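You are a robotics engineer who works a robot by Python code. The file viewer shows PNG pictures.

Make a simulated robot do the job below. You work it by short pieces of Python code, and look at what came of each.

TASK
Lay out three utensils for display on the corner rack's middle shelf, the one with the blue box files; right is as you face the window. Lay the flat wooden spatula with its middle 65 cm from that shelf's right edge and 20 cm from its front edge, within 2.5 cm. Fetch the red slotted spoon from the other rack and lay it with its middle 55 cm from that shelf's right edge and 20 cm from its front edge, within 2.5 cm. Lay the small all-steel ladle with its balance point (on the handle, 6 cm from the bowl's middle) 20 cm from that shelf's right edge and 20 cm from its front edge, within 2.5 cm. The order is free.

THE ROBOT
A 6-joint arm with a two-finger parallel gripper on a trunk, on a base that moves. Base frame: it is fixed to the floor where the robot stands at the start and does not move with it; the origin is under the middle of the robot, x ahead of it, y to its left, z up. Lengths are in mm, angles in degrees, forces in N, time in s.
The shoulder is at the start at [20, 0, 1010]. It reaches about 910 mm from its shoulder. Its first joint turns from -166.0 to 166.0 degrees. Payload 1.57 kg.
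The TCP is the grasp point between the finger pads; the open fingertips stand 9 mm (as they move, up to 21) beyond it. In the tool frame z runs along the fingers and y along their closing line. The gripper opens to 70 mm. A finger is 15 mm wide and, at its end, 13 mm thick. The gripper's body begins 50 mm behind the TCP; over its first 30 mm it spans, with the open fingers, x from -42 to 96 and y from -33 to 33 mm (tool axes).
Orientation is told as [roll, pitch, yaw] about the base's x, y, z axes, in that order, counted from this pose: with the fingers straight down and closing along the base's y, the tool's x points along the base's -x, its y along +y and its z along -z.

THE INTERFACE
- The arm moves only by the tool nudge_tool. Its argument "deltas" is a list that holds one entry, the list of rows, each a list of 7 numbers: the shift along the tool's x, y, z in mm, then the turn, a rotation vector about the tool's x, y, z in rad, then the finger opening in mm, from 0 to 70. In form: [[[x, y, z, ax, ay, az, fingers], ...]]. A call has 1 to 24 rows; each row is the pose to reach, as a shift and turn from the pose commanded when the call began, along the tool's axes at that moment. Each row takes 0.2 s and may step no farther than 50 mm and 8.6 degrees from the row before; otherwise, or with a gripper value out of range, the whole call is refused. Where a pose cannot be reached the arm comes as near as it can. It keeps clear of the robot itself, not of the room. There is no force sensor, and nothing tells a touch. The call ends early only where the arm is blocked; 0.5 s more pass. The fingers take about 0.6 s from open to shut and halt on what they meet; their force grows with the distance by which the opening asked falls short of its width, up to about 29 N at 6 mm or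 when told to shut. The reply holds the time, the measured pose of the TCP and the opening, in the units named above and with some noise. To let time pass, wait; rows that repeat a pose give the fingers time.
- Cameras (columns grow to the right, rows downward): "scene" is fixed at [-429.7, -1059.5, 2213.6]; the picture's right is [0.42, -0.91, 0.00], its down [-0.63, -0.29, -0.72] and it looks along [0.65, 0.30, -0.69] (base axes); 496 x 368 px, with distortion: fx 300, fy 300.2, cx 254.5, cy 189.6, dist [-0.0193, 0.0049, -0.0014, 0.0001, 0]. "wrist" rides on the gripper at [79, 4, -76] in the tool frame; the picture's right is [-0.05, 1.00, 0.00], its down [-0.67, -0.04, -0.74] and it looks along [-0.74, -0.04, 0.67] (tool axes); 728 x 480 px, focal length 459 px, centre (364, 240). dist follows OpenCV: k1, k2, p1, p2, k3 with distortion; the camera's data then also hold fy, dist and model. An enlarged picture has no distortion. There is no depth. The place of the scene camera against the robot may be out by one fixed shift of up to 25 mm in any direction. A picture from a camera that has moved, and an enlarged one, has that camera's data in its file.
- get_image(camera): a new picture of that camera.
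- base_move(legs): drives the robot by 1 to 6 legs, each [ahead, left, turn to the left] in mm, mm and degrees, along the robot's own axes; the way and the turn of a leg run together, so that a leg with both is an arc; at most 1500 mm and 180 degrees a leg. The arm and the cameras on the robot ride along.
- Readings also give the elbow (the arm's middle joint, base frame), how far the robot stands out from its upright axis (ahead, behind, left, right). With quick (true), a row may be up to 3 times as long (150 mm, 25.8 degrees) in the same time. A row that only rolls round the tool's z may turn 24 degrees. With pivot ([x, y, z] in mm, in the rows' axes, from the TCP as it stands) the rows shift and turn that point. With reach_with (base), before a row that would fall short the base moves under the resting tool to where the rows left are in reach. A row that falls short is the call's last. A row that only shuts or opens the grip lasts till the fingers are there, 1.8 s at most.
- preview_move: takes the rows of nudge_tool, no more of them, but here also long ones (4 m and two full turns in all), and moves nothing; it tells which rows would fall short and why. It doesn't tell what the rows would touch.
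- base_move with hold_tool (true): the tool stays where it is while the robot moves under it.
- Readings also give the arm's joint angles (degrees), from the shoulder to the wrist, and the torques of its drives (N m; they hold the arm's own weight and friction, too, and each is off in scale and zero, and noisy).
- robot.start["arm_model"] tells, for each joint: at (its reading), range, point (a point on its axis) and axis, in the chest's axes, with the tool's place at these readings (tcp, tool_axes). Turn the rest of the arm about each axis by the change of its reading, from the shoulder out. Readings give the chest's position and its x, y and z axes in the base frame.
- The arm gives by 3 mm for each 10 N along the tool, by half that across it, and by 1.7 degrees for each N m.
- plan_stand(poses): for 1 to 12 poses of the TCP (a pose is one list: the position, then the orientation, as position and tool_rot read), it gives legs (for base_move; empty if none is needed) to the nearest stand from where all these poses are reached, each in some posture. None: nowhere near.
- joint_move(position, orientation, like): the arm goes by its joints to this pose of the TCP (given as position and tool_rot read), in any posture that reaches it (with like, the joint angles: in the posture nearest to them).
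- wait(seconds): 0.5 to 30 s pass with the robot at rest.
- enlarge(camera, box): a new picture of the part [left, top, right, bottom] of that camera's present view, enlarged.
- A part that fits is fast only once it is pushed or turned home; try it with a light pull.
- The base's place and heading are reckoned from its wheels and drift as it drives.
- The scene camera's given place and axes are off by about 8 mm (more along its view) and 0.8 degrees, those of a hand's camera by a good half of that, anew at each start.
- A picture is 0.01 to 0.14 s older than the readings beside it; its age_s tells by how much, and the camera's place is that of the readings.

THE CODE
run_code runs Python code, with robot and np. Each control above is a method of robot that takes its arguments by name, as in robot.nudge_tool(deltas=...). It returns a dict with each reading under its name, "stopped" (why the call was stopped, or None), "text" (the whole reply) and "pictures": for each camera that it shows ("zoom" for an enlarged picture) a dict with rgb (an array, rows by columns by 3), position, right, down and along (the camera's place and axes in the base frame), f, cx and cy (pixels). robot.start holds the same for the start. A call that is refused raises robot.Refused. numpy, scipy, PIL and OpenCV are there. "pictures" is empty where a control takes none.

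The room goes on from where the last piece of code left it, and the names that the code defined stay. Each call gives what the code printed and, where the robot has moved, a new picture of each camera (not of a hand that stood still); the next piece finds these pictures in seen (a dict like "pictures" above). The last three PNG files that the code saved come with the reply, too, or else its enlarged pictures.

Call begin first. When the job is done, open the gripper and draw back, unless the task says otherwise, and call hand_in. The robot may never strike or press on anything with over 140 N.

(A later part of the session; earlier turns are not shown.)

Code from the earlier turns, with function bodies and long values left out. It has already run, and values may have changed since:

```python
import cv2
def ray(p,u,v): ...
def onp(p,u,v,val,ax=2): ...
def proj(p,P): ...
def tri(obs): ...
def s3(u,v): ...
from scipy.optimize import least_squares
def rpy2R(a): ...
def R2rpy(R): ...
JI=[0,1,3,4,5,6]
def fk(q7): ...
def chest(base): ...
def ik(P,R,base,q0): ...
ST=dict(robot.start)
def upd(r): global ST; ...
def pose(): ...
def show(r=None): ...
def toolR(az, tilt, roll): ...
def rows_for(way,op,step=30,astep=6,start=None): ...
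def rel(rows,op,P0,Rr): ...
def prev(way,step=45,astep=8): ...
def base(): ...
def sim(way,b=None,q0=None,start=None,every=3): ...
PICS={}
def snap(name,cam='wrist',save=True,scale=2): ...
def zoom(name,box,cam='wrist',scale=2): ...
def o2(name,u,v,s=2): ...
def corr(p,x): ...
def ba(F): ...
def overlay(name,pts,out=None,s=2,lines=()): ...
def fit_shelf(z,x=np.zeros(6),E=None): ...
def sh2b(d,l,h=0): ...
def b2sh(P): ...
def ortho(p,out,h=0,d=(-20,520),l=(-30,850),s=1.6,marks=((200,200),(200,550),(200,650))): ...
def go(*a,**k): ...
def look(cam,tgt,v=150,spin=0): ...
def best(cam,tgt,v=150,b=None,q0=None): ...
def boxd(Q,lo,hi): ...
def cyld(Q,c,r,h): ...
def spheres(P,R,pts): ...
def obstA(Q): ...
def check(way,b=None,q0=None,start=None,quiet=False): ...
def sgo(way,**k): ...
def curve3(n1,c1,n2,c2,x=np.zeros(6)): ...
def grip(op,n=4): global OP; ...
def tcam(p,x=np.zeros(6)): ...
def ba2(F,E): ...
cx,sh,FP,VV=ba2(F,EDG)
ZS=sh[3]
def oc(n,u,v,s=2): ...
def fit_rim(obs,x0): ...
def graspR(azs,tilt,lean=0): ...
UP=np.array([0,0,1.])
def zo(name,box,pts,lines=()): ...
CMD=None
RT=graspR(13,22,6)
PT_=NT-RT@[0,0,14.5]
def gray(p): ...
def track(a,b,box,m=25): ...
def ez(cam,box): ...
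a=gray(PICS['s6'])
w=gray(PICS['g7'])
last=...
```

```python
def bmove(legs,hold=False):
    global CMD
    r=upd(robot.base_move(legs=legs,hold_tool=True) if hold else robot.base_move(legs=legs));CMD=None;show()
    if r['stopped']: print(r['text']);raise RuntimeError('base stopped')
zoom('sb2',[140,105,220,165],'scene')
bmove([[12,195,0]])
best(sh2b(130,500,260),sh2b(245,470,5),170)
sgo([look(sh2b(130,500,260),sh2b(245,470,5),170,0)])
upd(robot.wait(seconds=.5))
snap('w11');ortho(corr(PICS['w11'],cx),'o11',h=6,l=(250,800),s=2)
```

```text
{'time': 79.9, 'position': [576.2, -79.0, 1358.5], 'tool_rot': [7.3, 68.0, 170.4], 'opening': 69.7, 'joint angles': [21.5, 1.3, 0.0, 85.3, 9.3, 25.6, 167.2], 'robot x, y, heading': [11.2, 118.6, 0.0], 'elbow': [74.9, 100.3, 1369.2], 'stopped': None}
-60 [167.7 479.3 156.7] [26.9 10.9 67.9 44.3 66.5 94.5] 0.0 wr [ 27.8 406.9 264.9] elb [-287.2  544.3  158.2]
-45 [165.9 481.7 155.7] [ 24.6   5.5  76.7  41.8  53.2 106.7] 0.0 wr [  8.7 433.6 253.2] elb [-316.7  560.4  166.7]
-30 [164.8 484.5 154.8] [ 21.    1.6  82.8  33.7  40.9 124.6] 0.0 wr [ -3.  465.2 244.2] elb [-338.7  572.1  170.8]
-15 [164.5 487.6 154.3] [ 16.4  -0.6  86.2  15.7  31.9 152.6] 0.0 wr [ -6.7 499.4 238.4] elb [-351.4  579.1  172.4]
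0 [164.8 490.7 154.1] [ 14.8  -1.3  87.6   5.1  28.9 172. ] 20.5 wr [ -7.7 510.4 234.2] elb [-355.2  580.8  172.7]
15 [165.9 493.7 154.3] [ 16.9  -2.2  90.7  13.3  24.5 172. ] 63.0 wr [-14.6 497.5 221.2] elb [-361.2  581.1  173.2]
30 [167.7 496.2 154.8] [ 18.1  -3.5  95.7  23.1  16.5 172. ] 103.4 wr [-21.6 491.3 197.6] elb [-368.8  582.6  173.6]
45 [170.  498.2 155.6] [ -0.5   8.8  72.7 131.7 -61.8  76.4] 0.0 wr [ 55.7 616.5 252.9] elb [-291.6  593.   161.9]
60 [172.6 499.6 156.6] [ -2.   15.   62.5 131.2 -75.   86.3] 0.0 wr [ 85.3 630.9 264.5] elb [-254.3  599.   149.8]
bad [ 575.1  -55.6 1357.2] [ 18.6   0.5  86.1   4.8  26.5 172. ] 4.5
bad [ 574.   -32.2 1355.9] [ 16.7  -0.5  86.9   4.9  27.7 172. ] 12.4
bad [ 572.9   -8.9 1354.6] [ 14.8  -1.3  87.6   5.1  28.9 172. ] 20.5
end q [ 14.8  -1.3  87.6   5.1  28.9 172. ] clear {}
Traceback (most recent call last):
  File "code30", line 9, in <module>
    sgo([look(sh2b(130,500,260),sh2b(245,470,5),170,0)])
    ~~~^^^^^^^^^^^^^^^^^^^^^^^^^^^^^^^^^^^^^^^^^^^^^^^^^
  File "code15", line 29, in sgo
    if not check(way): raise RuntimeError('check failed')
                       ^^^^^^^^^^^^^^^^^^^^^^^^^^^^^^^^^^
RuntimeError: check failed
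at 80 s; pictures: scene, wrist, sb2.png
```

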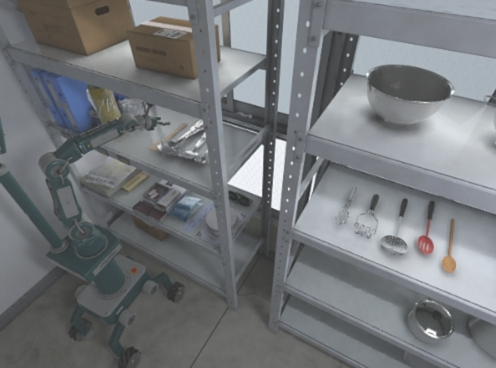

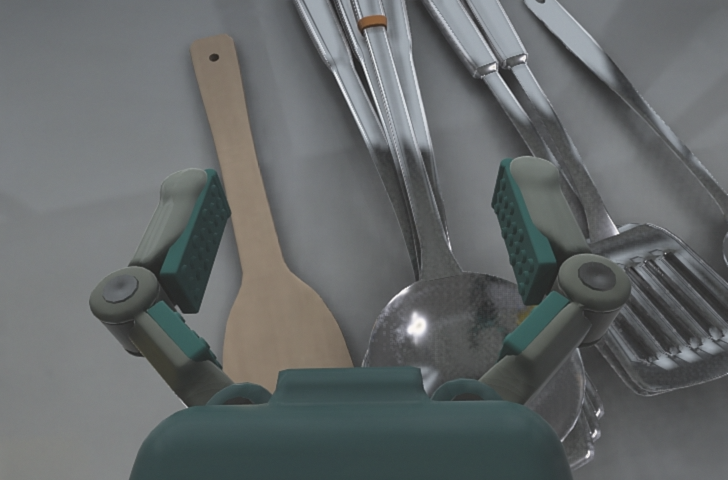

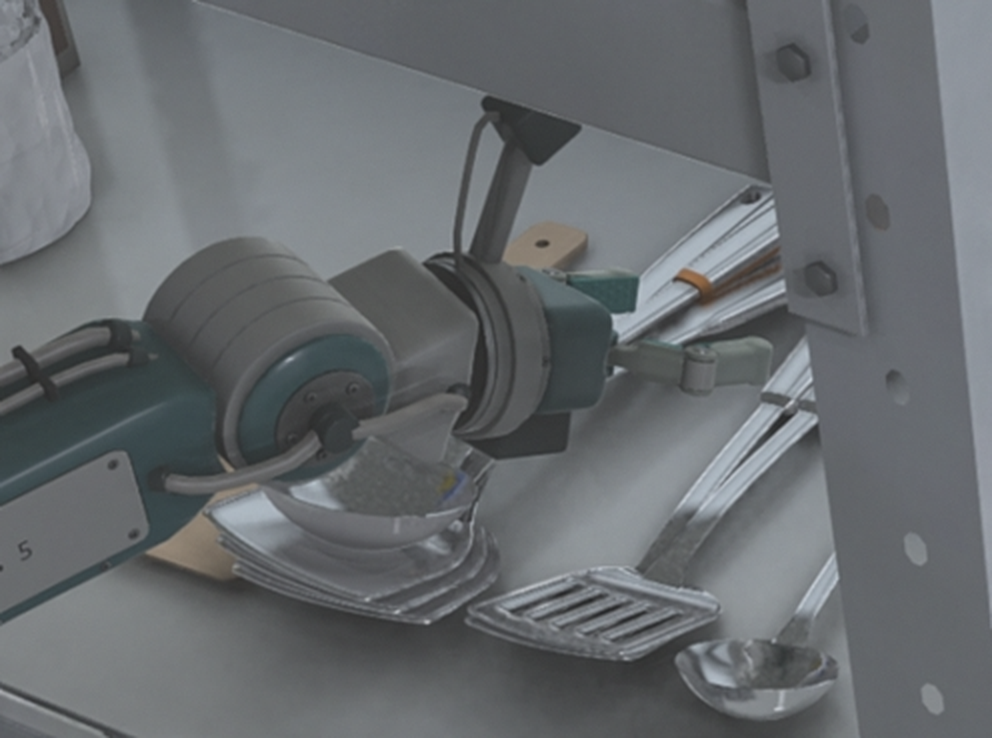

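```python
snap('w11',save=False)
sgo([look(sh2b(130,480,260),sh2b(245,470,5),170,-15)]);upd(robot.wait(seconds=.5))
snap('w12');ortho(corr(PICS['w12'],cx),'o12',h=6,l=(250,800),s=2)
best(sh2b(110,620,200),sh2b(190,470,5),150)
```

```text
end q [ 22.3   1.6  83.4  35.8  39.8 129.5] clear {}
{'time': 81.3, 'position': [572.1, -27.4, 1354.0], 'tool_rot': [18.8, 61.6, -156.4], 'opening': 69.7, 'joint angles': [22.8, 1.2, 0.0, 83.6, 36.3, 40.2, 128.8], 'robot x, y, heading': [11.2, 118.5, 0.0], 'elbow': [76.0, 99.3, 1371.7], 'stopped': None}
-60 [128.4 554.5 111.2] [  2.7  -6.5  96.5 -28.5  34.3 172. ] 41.7 wr [-30.2 591.1 212.5] elb [-387.9  586.7  173.9]
-45 [129.5 558.  108.9] [  6.1  -7.6  98.4 -20.4  28.7 172. ] 84.5 wr [-37.  570.  207.1] elb [-394.9  587.2  173.8]
-30 [131.6 561.4 107.2] [  9.8  -9.3 103.2 -10.1  18.8 172. ] 124.7 wr [-47.9 548.7 187.1] elb [-405.2  589.1  173.3]
-15 [134.5 564.5 106. ] [ 12.1 -10.5 110.8   3.8   2.9 172. ] 160.0 wr [-57.8 536.3 146.3] elb [-412.5  591.1  172.8]
0 [138.1 566.9 105.6] [-15.1   9.7  88.9 100.5 -78.8  93.5] 0.0 wr [ 49.8 731.8 144.9] elb [-291.2  617.9  160.5]
15 [142.1 568.6 106. ] [-15.4  15.3  81.  102.5 -88.4 103.1] 0.0 wr [ 81.4 744.9 147.8] elb [-259.3  629.2  149.2]
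30 [146.3 569.4 107. ] [-14.9  21.1  71.4 105.4 -97.3 111.5] 0.0 wr [114.2 751.3 156.4] elb [-226.9  638.7  134.1]
45 [150.3 569.3 108.8] [ -13.8   27.2   60.1  108.6 -105.8  118.8] 0.0 wr [145.8 750.3 170.1] elb [-194.   645.5  114.7]
60 [153.9 568.3 111. ] [ -12.2   33.9   46.3  111.7 -114.1  125. ] 0.0 wr [174.  742.1 188. ] elb [-159.3  649.3   89.3]
at 82 s; pictures: scene, wrist, w12.png, o12.png
```

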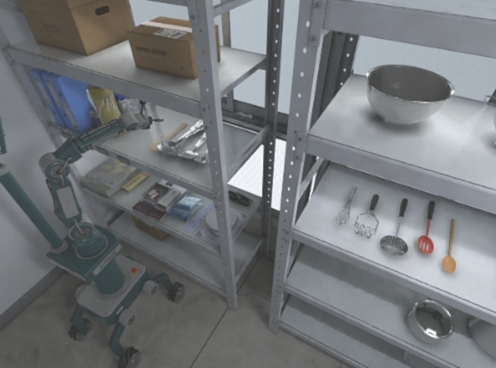

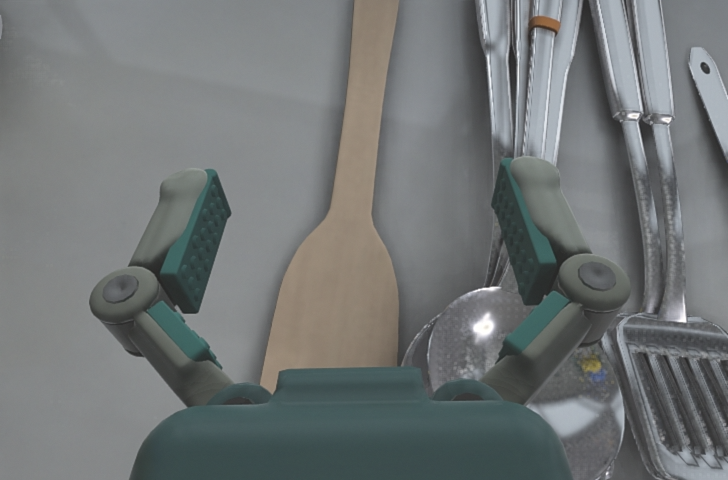

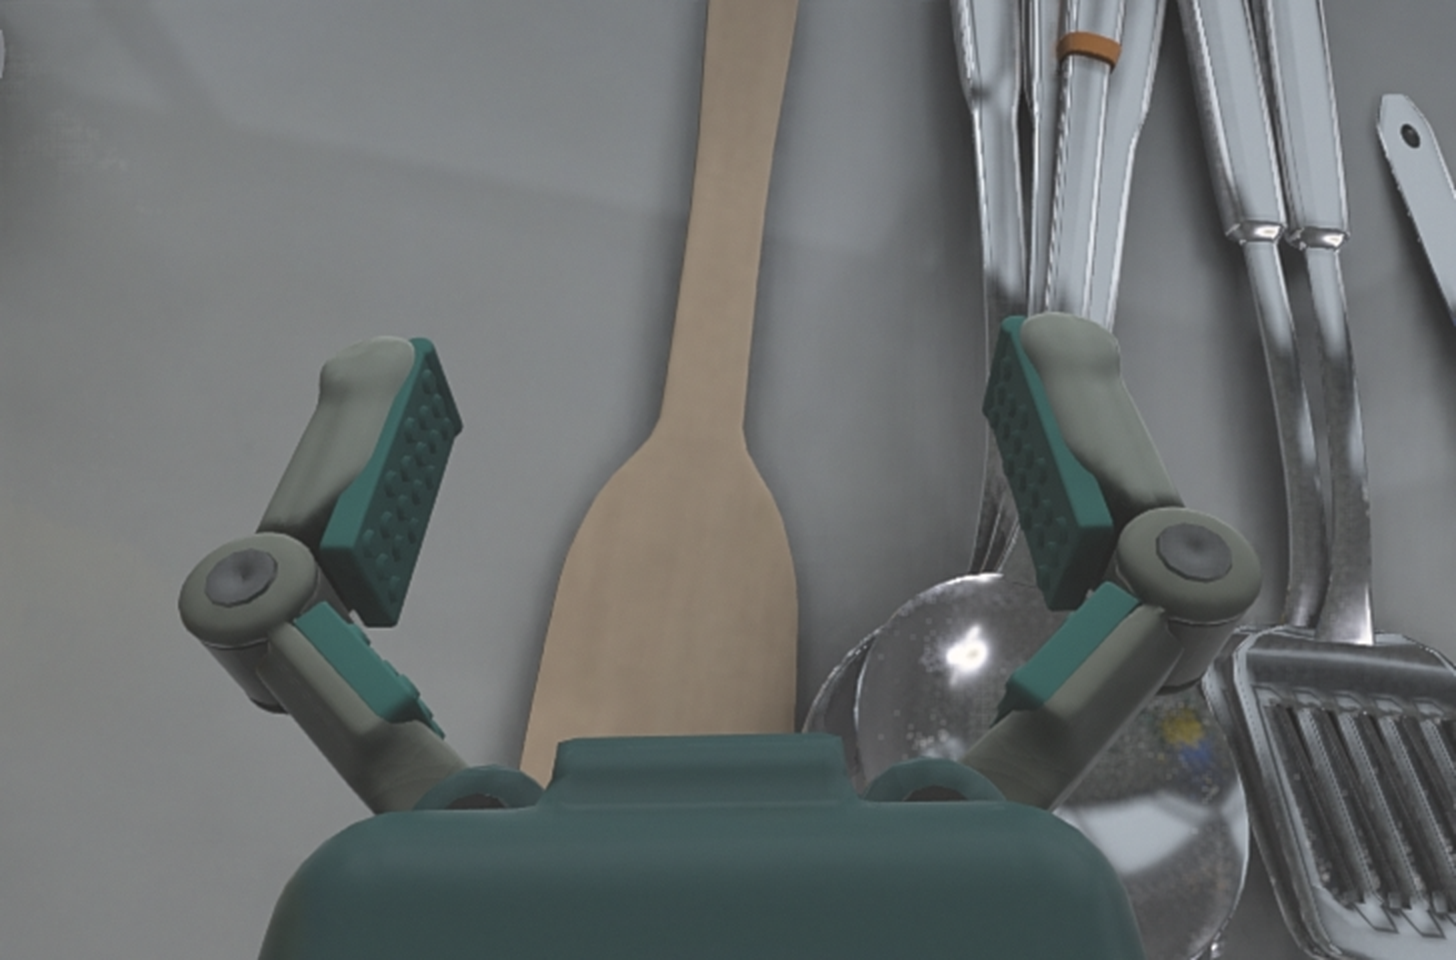

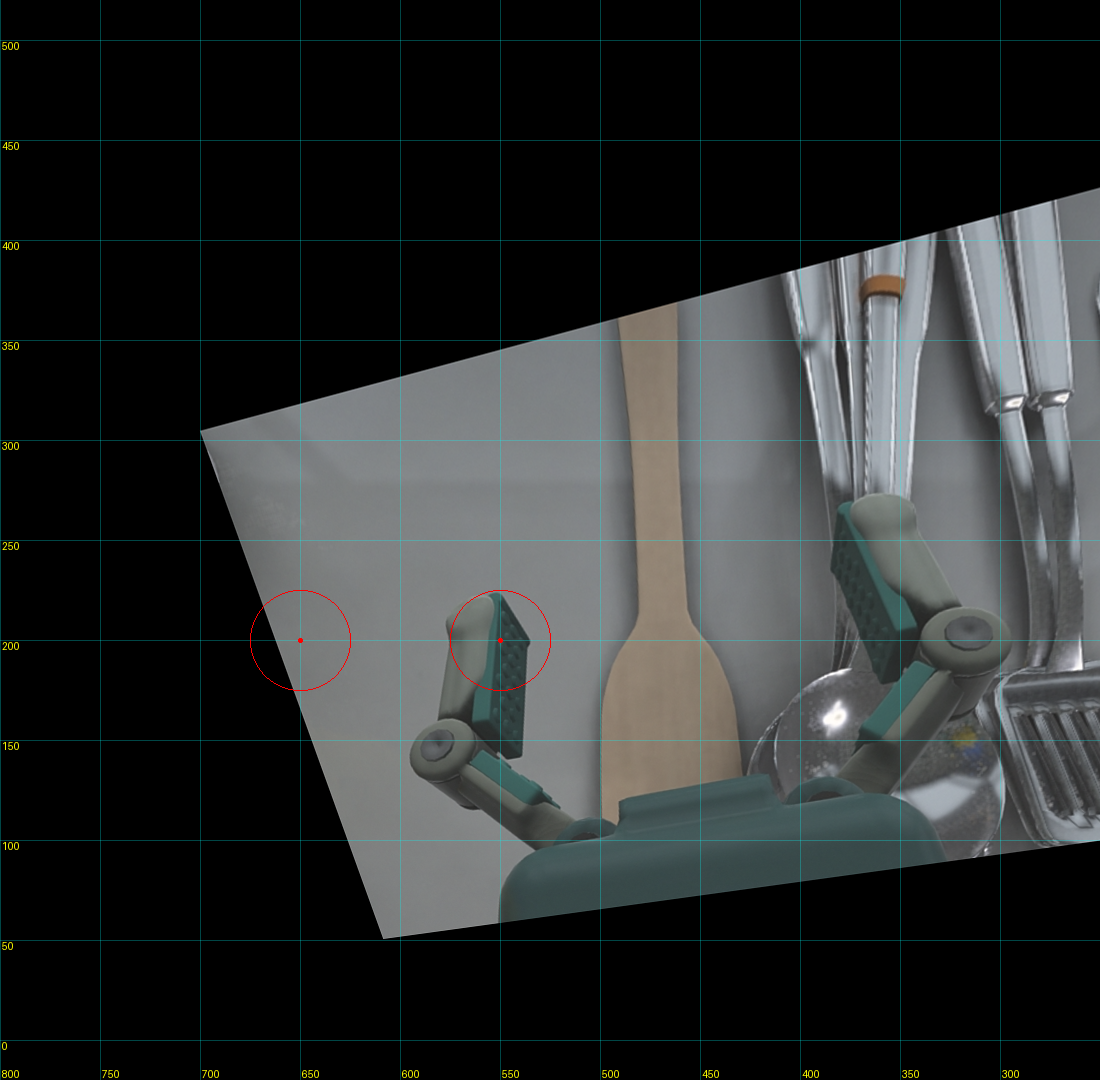

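```python
print(curve3('w12',[(708,0),(697,150),(680,300),(660,420),(640,452),(590,510)],'w8',[(135,328),(215,272),(245,257),(268,240),(330,180),(400,115),(470,48),(515,5)],cx))
print(curve3('w12',[(697,150),(680,300),(765,200),(752,320)],'w8z',[(-60,270),(0,213),(230,0),(290,-55)],cx)[:2])
for nm,c in dict(top=[(-60,365),(0,310),(335,0),(395,-55)],bot=[(-60,400),(0,345),(375,0),(435,-55)]).items():
    print(nm,curve3('w12',[(765,200),(752,320)],'w8z',c,cx))
print('hole now',b2sh(onp(*oc('w11',214,57,1),ZS+7)))
for n,pts in {'w4':[(428,652),(444,666),(612,653),(629,640),(487,100),(494,94),(540,94),(547,100)]}.items():
    print([b2sh(onp(*oc(n,u,v),ZS+6))[:2].round().tolist() for u,v in pts])
print([b2sh(onp(*oc('w12',u,v),ZS+7))[:2].round(1).tolist() for u,v in [(708,0),(797,0),(680,300),(753,310),(660,420),(743,425)]])
```

```text
[[361.4 491.5   5.6   0.1]
 [303.2 485.3   7.    0. ]
 [250.8 481.5   7.9   0.1]
 [212.4 480.5   7.3   0. ]
 [201.9 484.4   6.8   0. ]
 [183.2 495.3   3.7   0.1]]
[[303.  485.2   7.4   0.1]
 [253.7 481.3   7.5   2.6]]
top [[290.6 461.3   6.8   0.1]
 [248.9 459.1   7.8   0. ]]
bot [[294.4 461.    1.    0. ]
 [251.4 458.7   2.4   0.1]]
hole now [372.5 477.3   7. ]
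[[98.0, 497.0], [92.0, 491.0], [95.0, 431.0], [100.0, 425.0], [386.0, 489.0], [391.0, 486.0], [393.0, 463.0], [389.0, 460.0]]
[[360.2, 491.4], [368.1, 462.1], [251.1, 481.5], [252.6, 459.2], [212.4, 480.5], [215.7, 456.4]]
at 82 s; pictures: none, as the robot has not moved
```

```python
RS=graspR(3,20,0);NS=sh2b(232,469.4,4.5)
def tcp_for(Npt,R,hz):
    z=R[:,2];t=(Npt[2]-(ZS+hz))/z[2];return Npt-z*t
PS=tcp_for(NS,RS,23.7);print(PS,b2sh(PS))
grip(38)
print(check([(PS+UP*50,RS),(PS,RS)]))
sgo([(PS+UP*50,RS),(PS+UP*15,RS)],step=20)
upd(robot.wait(seconds=.5))
SPP=[sh2b(251.1,481.5,7),sh2b(252.6,459.2,7),sh2b(212.4,480.5,7),sh2b(215.7,456.4,7),NS]
zo('h1',[184,60,544,300],SPP);print(pose()[0]-CMD[0])
```

```text
[ 631.7  -34.  1224.2] [225.  469.   23.7]
end q [ 15.9  29.4  51.2   5.3  80.2 164.4] clear {'board': (35, 'knuckle'), 'upper': (77, 'wrist')}
True
end q [ 15.9  30.5  46.9   5.3  83.4 164.7] clear {'board': (50, 'knuckle'), 'upper': (77, 'wrist')}
{'time': 85.6, 'position': [631.8, -35.4, 1237.2], 'tool_rot': [-0.3, 20.1, 179.5], 'opening': 38.1, 'joint angles': [16.2, 29.6, 0.0, 48.1, 5.6, 82.9, 164.4], 'robot x, y, heading': [11.3, 118.6, 0.0], 'elbow': [237.3, 59.3, 1307.8], 'stopped': None}
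[-0.  -1.5 -1.7]
at 86 s; pictures: scene, wrist, h1.png
```

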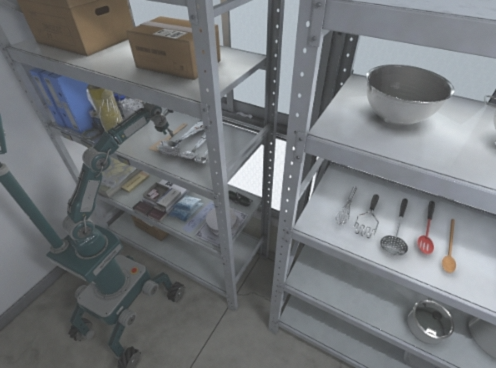

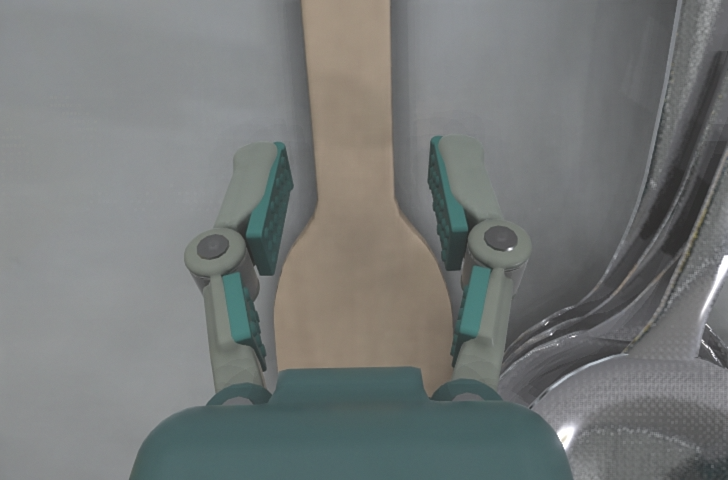

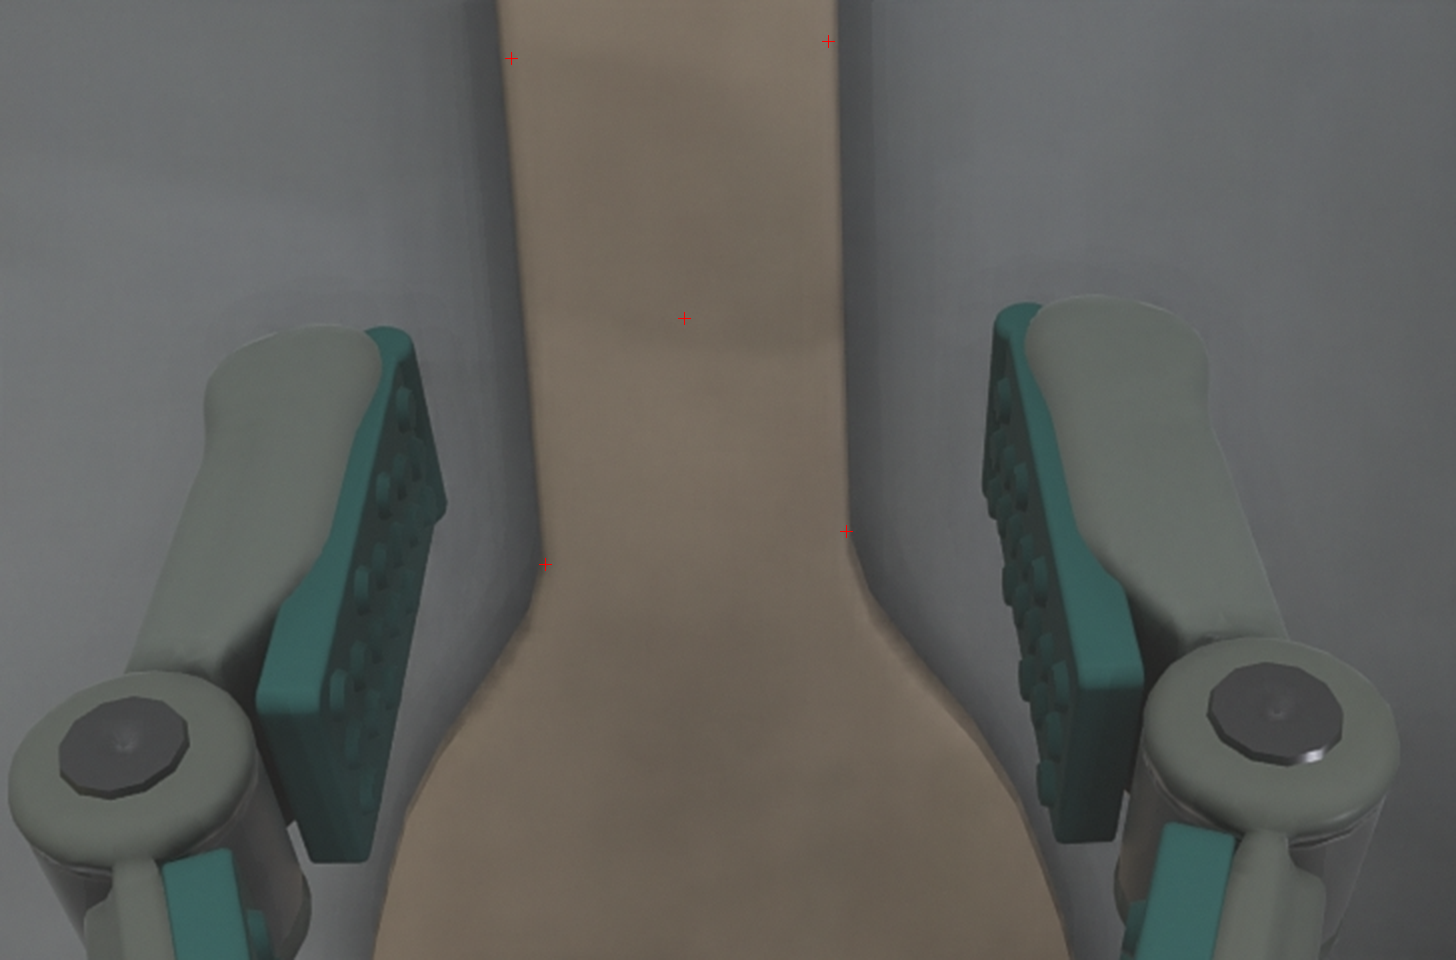

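```python
PS2=PS+[0,1.6,0]
for dz in (6,4,3,2,1,0,-1):
    go([(PS2+UP*dz,RS)],step=4,verbose=False);upd(robot.wait(seconds=.5))
    tq=ST['joint torques'];print(dz,pose()[0]-PS,tq)
    if dz==6: t0=np.array(tq)
    elif tq[1]-t0[1]>1.2 and tq[5]-t0[5]>.12: break
zo('h2',[184,60,544,300],SPP)
zoom('s9',[145,115,195,152],'scene')
```

```text
6 [ 0.8 -0.6  6. ] [-0.42, -21.26, -0.48, -8.92, 0.11, -0.53, 0.01]
4 [ 0.6 -0.9  3.4] [-0.36, -21.0, -0.77, -9.06, 0.13, -0.58, -0.02]
3 [ 2.1 -0.9  3. ] [-0.79, -20.97, -0.62, -8.72, 0.14, -0.57, 0.01]
2 [-0.7 -0.1  2. ] [-0.73, -20.71, -0.77, -8.66, 0.12, -0.53, -0.02]
1 [-0.1  1.1  1.2] [-0.77, -21.52, -0.6, -8.07, 0.12, -0.56, -0.05]
0 [-0.2 -0.3 -0.3] [-0.43, -21.13, -0.71, -8.71, 0.16, -0.52, -0.07]
-1 [ 0.1 -1.  -0.8] [-1.03, -21.4, -0.67, -8.75, 0.18, -0.46, 0.02]
at 93 s; pictures: scene, wrist, h2.png, s9.png
```

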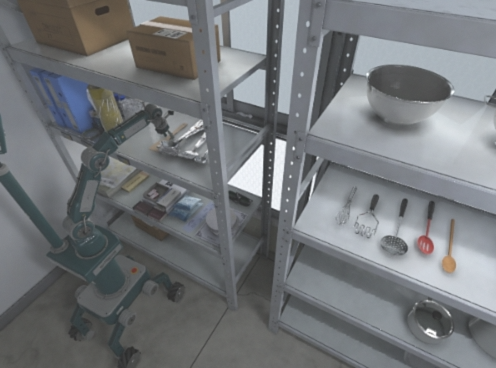

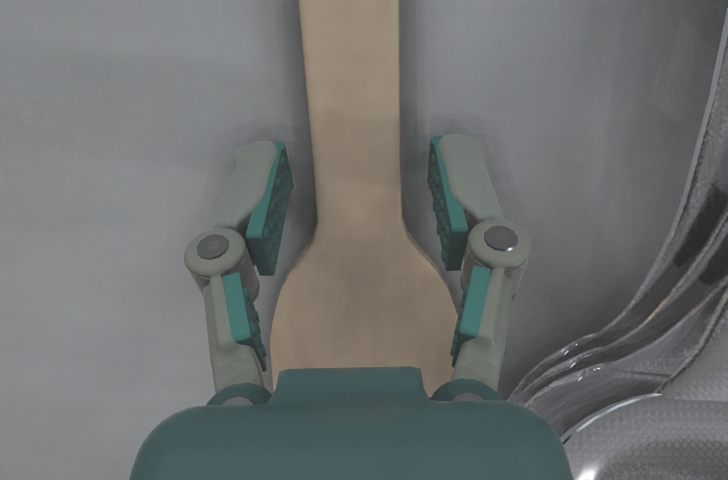

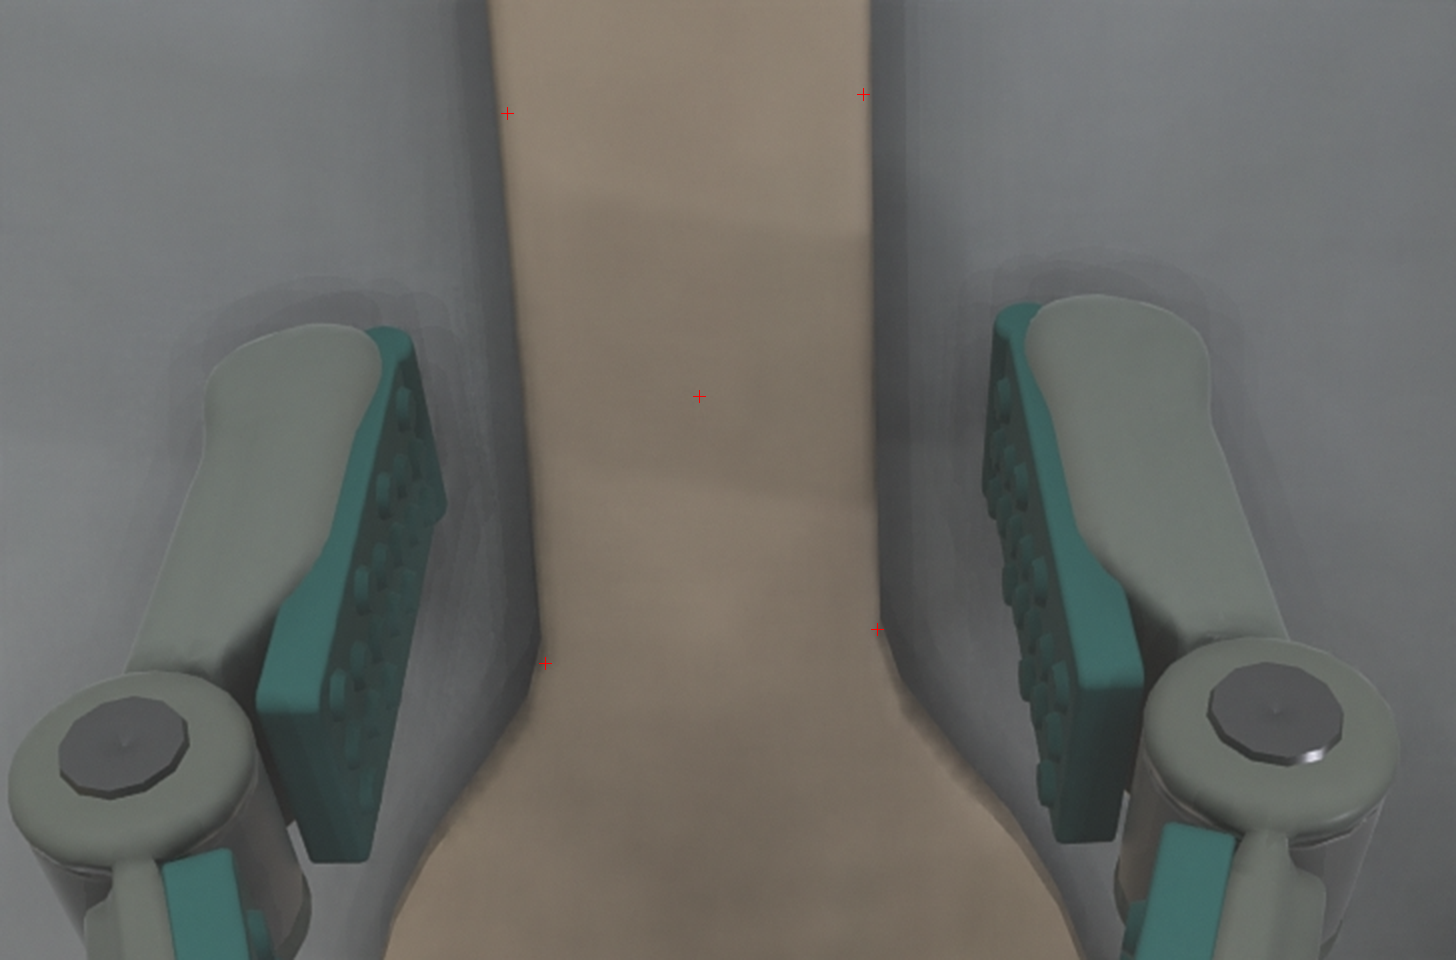

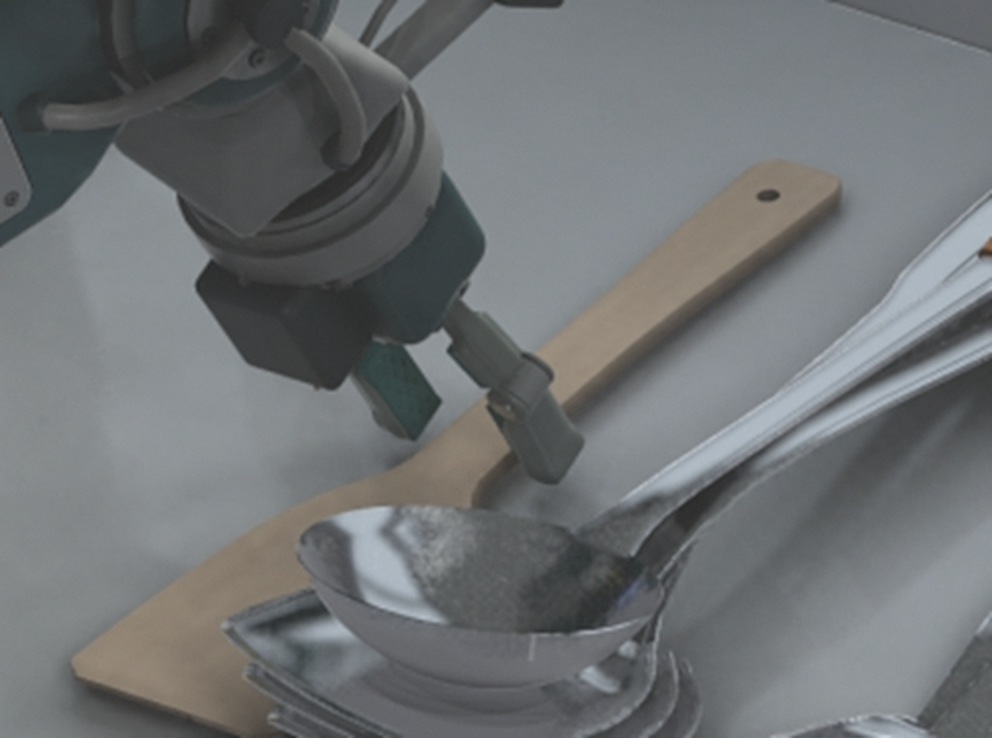

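```python
for dz in (-1.7,-2.4,-3.1,-3.8):
    go([(PS2+UP*dz,RS)],step=4,verbose=False);upd(robot.wait(seconds=.5))
    tq=ST['joint torques'];print(dz,pose()[0]-PS,tq)
    if tq[1]+21.1>1.2 or tq[5]+.54>.15: break
DZ=dz
```

```text
-1.7 [ 0.4 -1.3 -1.4] [-0.77, -21.39, -0.82, -8.2, 0.18, -0.56, 0.0]
-2.4 [ 1.  -1.1 -3.1] [-0.74, -20.85, -1.19, -8.81, 0.1, -0.54, -0.02]
-3.1 [ 0.4 -1.1 -3.4] [-0.43, -21.25, -0.7, -8.77, 0.13, -0.53, -0.02]
-3.8 [ 0.3 -0.5 -3.7] [-0.51, -20.23, -0.91, -8.51, 0.14, -0.44, -0.02]
at 97 s; pictures: scene, wrist
```

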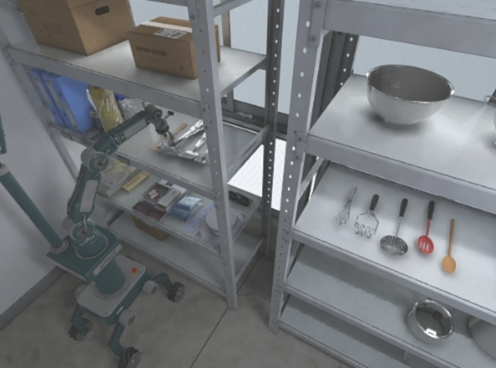

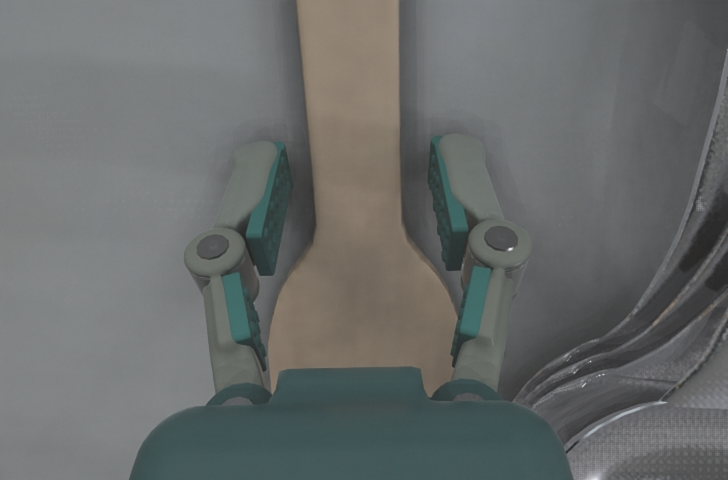

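```python
for dz in (-4.5,-5.2):
    go([(PS2+UP*dz,RS)],step=4,verbose=False);upd(robot.wait(seconds=.5))
    tq=ST['joint torques'];print(dz,pose()[0]-PS,tq)
    if tq[1]+21.1>1.2 or tq[5]+.54>.15: break
else: raise RuntimeError('no contact')
DZ=dz+2.4
PG=PS2+UP*DZ
go([(PG,RS)],step=4);upd(robot.wait(seconds=.5));print(ST['joint torques'])
r=upd(robot.nudge_tool(deltas=[[[0,0,0,0,0,0,float(o)] for o in (34,30,26,22,18,12,12,12)]]));OP=12.;show();print(ST['joint torques'])
zo('h3',[184,60,544,300],SPP)
```

```text
-4.5 [-0.2 -1.1 -4.7] [-0.19, -19.29, -0.56, -7.86, 0.1, -0.43, 0.05]
{'time': 98.8, 'position': [632.0, -35.3, 1219.7], 'tool_rot': [-0.2, 20.0, 179.7], 'opening': 38.1, 'joint angles': [16.0, 28.4, 0.0, 52.9, 5.6, 79.3, 164.2], 'robot x, y, heading': [11.2, 118.6, 0.0], 'elbow': [231.2, 61.2, 1309.5], 'stopped': None}
[-0.7, -21.49, -0.45, -8.35, 0.05, -0.5, 0.11]
{'time': 101.5, 'position': [632.6, -34.4, 1221.2], 'tool_rot': [-0.2, 19.7, 179.7], 'opening': 24.9, 'joint angles': [16.0, 28.6, 0.0, 52.4, 5.5, 79.9, 164.3], 'robot x, y, heading': [11.2, 118.6, 0.0], 'elbow': [229.7, 60.4, 1308.6], 'stopped': None}
[-0.55, -19.83, -0.7, -7.78, 0.06, -0.26, 0.01]
at 102 s; pictures: scene, wrist, h3.png
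```

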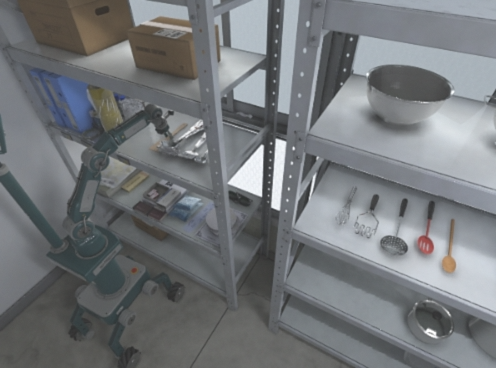

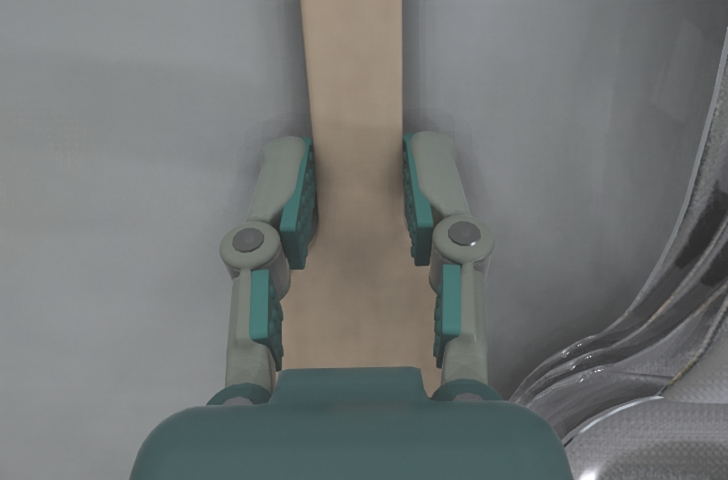

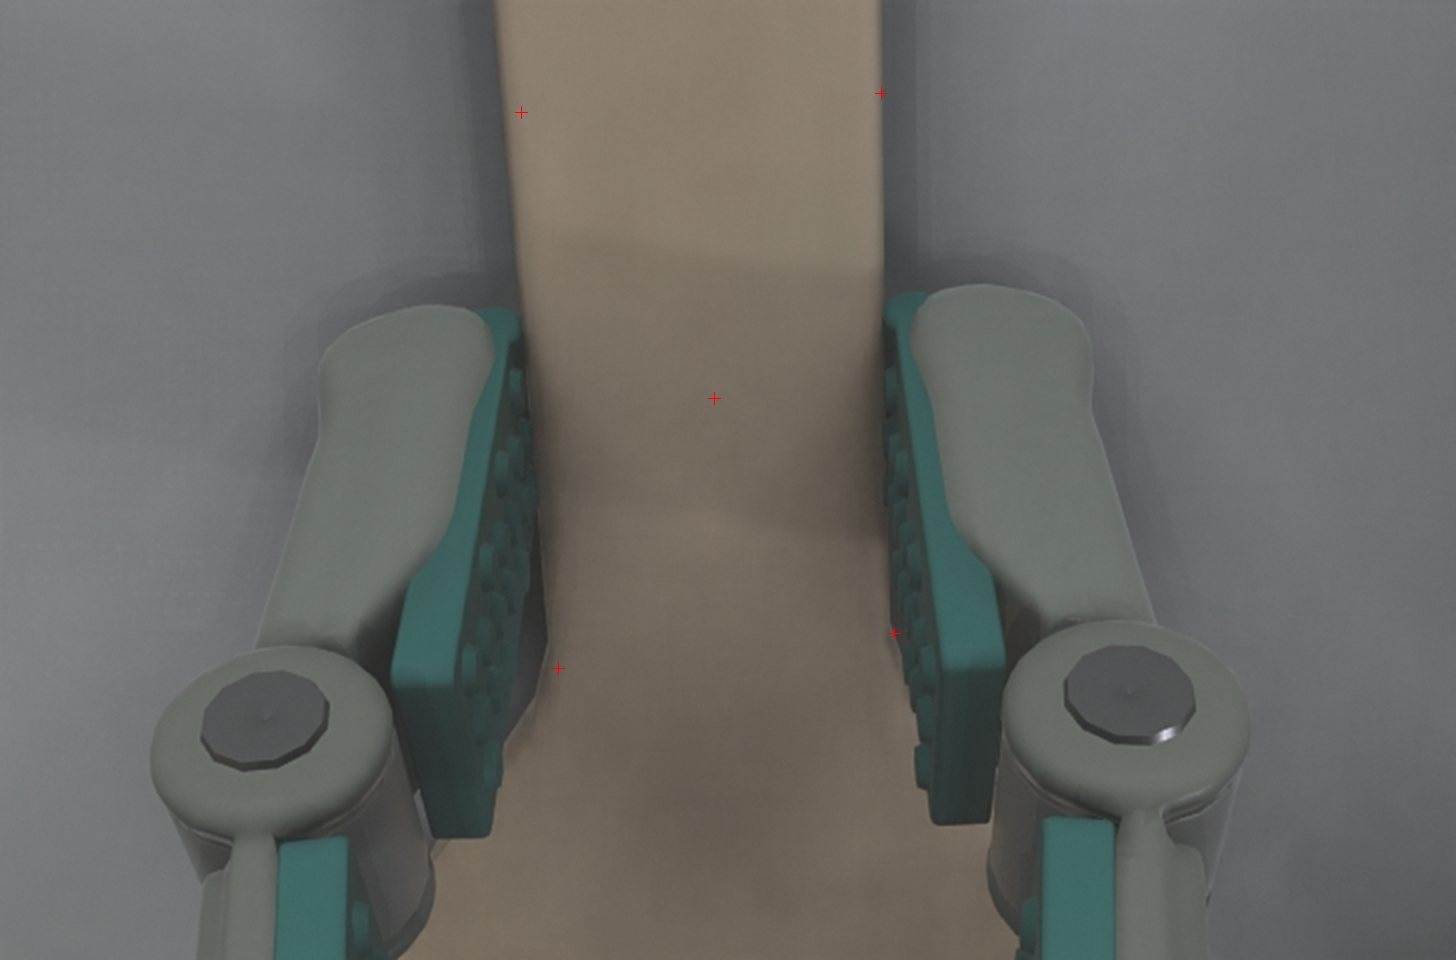

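```python
LEFT=sh2b(0,1)-sh2b(0,0);FWD=sh2b(1,0)-sh2b(0,0)
go([(PG+UP*5,RS),(PG+UP*5+LEFT*25,RS)],step=3)
go([(PG+UP*25+LEFT*45,RS)],step=6)
upd(robot.wait(seconds=.5))
zo('h4',[184,60,544,300],[])
zoom('s10',[135,108,205,160],'scene')
print(track(gray(PICS['h3']),gray(PICS['h4']),(255,290,285,370),12))
```

```text
{'time': 104.3, 'position': [633.1, -8.8, 1228.6], 'tool_rot': [-0.1, 19.7, 179.7], 'opening': 22.9, 'joint angles': [13.4, 27.7, 0.0, 52.9, 4.5, 80.0, 166.9], 'robot x, y, heading': [11.2, 118.6, 0.0], 'elbow': [229.6, 71.7, 1315.7], 'stopped': None}
{'time': 105.7, 'position': [634.6, 10.8, 1246.1], 'tool_rot': [-0.1, 19.7, 179.7], 'opening': 22.9, 'joint angles': [11.3, 28.4, 0.0, 48.7, 3.8, 83.5, 169.3], 'robot x, y, heading': [11.3, 118.6, 0.0], 'elbow': [234.9, 79.4, 1312.6], 'stopped': None}
(-8.38, 10.2, 0.83)
at 106 s; pictures: scene, wrist, h4.png, s10.png
```

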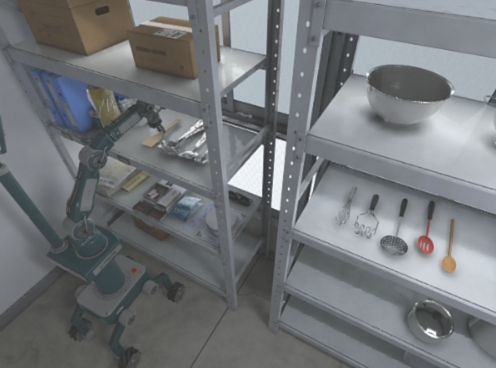

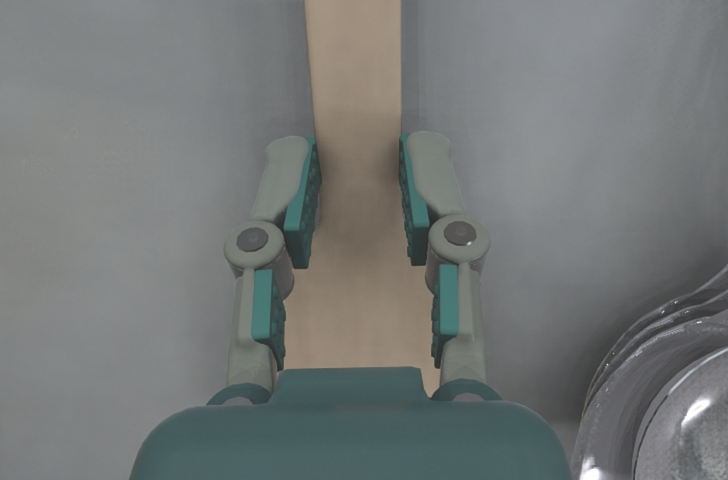

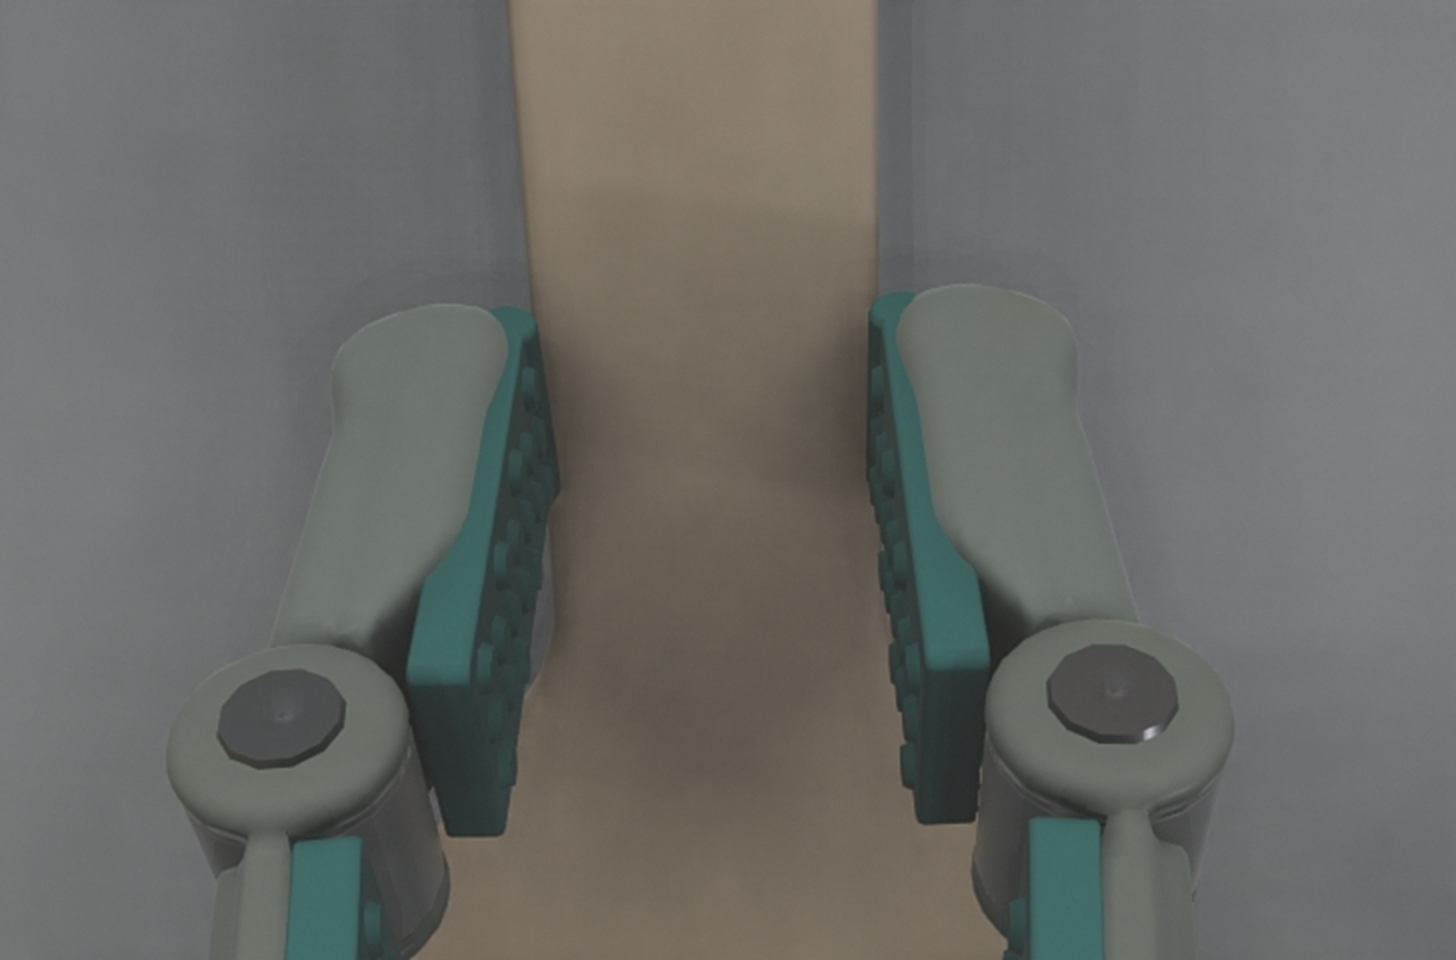

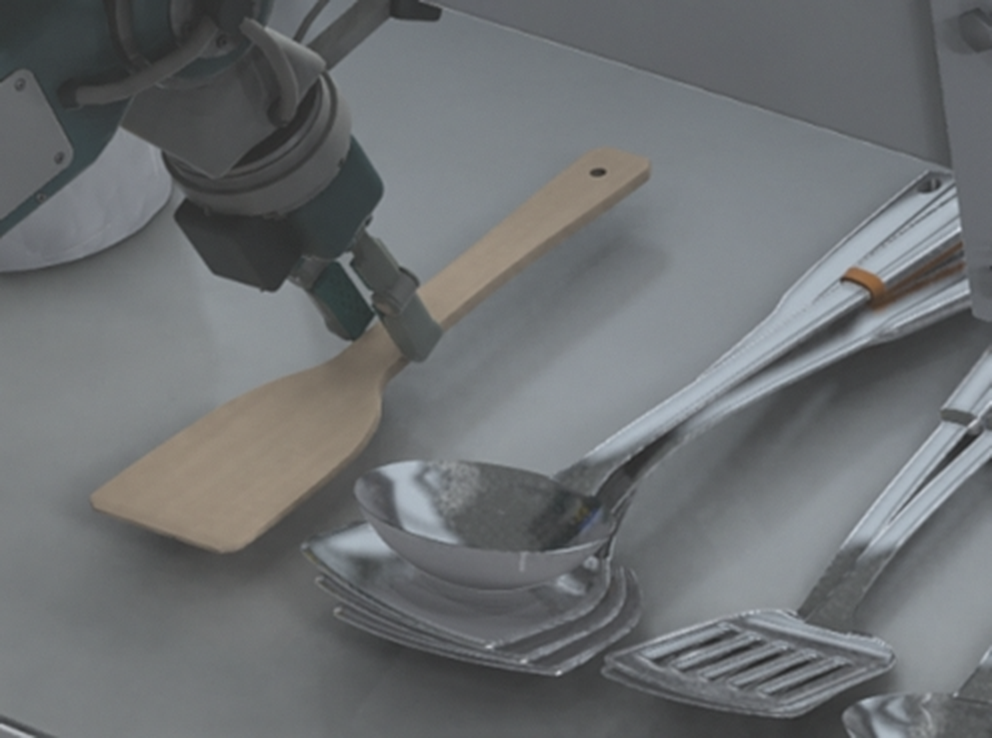

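```python
def fit_cyl(sil,bottom,x0):
    rs=[ray(*oc(*o)) for o in sil];B=[b2sh(onp(*oc(*o),ZS+2))[:2] for o in bottom]
    def f(x):
        C=sh2b(x[0],x[1])[:2];res=[]
        for o,d in rs:
            n=np.array([-d[1],d[0]]);n/=np.linalg.norm(n);res.append(abs((C-o[:2])@n)-x[2])
        return np.r_[res,[np.linalg.norm(b-x[:2])-x[2] for b in B]]
    s=least_squares(f,x0);print(s.x,s.fun)
fit_cyl([('w5',327,2),('w5',375,180),('w5',415,335),('w5',2,275),('w5',90,390),('w5',160,462)],[('w5',250,497),('w5',205,487)],[115,775,45])
fit_cyl([('w5',621,10),('w5',612,150)],[('w5',400,238),('w5',480,261),('w5',560,245),('w5',603,200)],[260,750,52])
# grasp point 12.5 before the middle; frame drift about (+1.5,+2)
NS2=sh2b(203+1.5-12.5,650+2,4.5);RS2=graspR(3,20,0);PS3=PG+(NS2-NS)
for by in (270,290):
    b=np.array([15,by,0.]);q,e,_=ik(CMD[0],CMD[1],b,ST['joint angles']);print(q[JI],e)
    print(check([(PS3+UP*25,RS2),(PS3,RS2),(PS3+UP*50,RS2)],b=b,q0=q))
```

```text
[124.3 775.8  54.5] [-1.   0.1  0.9 -0.1  1.5 -1.2  0.4 -0.6]
[266.8 751.2  59.8] [ 0.4  0.  -0.  -0.   0.3 -0.7]
[ 25.7  49.   12.1   8.6 100.5 157.6] 0.7245166842015487
end q [ 13.2  23.4  52.5   4.4  84.6 167.5] clear {'board': (33, 'knuckle'), 'roll': (22, 'wrist'), 'jar': (22, 'cam')}
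True
[ 27.4  49.3  12.1   9.1  99.4 156. ] 6.129992620135059
end q [ 15.3  24.6  50.7   5.1  85.4 165.5] clear {'board': (33, 'knuckle'), 'roll': (22, 'wrist'), 'jar': (22, 'cam')}
True
at 106 s; pictures: none, as the robot has not moved
```

```python
def obstA(Q):
    Q=np.array([b2sh(q) for q in Q])
    return dict(board=boxd(Q,(-25,0,-60),(520,1200,0)),upper=boxd(Q,(-25,-50,390),(520,1200,480)),post=boxd(Q,(-30,-55,-1200),(35,0,1200)),brace=boxd(Q,(0,-50,40),(500,0,120)),roll=cyld(Q,(125,777),55,310),jar=cyld(Q,(268,753),60,150),files=boxd(Q,(0,900,0),(300,1200,330)))
OBST=obstA
RS2=graspR(4,20,0);NS2=sh2b(203+1.5-12.5,647+2,4.5);PS3=PG+(NS2-NS)
sgo([(PG+UP*30+LEFT*45-FWD*40,RS2)],step=8)
bmove([[5,75,0]])
bmove([[4,72,0]],hold=True)
upd(robot.wait(seconds=.5))
print(b2sh(pose()[0]),b2sh(PS3),check([(PS3+UP*25,RS2),(PS3,RS2),(PS3+UP*50,RS2)]))
zoom('s11',[105,90,195,157],'scene')
```

```text
end q [ 11.9  20.5  60.2   4.3  79.8 167.4] clear {'board': (61, 'knuckle')}
{'time': 107.8, 'position': [594.2, 12.1, 1252.0], 'tool_rot': [0.0, 19.7, -179.3], 'opening': 22.9, 'joint angles': [12.1, 20.1, 0.0, 60.5, 4.4, 80.1, 167.2], 'robot x, y, heading': [11.2, 118.6, 0.0], 'elbow': [191.7, 85.6, 1334.8], 'stopped': None}
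{'time': 109.5, 'position': [600.3, 112.6, 1254.0], 'tool_rot': [0.6, 19.9, -178.7], 'opening': 22.9, 'joint angles': [12.3, 20.1, 0.0, 60.4, 4.8, 80.1, 166.8], 'robot x, y, heading': [19.7, 201.5, 0.5], 'elbow': [195.7, 166.3, 1336.3], 'stopped': None}
{'time': 112.0, 'position': [600.7, 98.2, 1252.0], 'tool_rot': [-0.1, 19.7, -178.8], 'opening': 22.9, 'joint angles': [19.6, 23.4, 0.0, 55.5, 7.0, 82.5, 159.5], 'robot x, y, heading': [21.8, 271.9, 0.4], 'elbow': [209.3, 213.2, 1329.2], 'stopped': None}
end q [ 14.5  22.3  54.3   5.   84.1 165.6] clear {'board': (33, 'knuckle'), 'roll': (21, 'wrist'), 'jar': (24, 'cam')}
[185.6 602.9  51.8] [184.9 650.2  21.6] True
at 112 s; pictures: scene, wrist, s11.png
```

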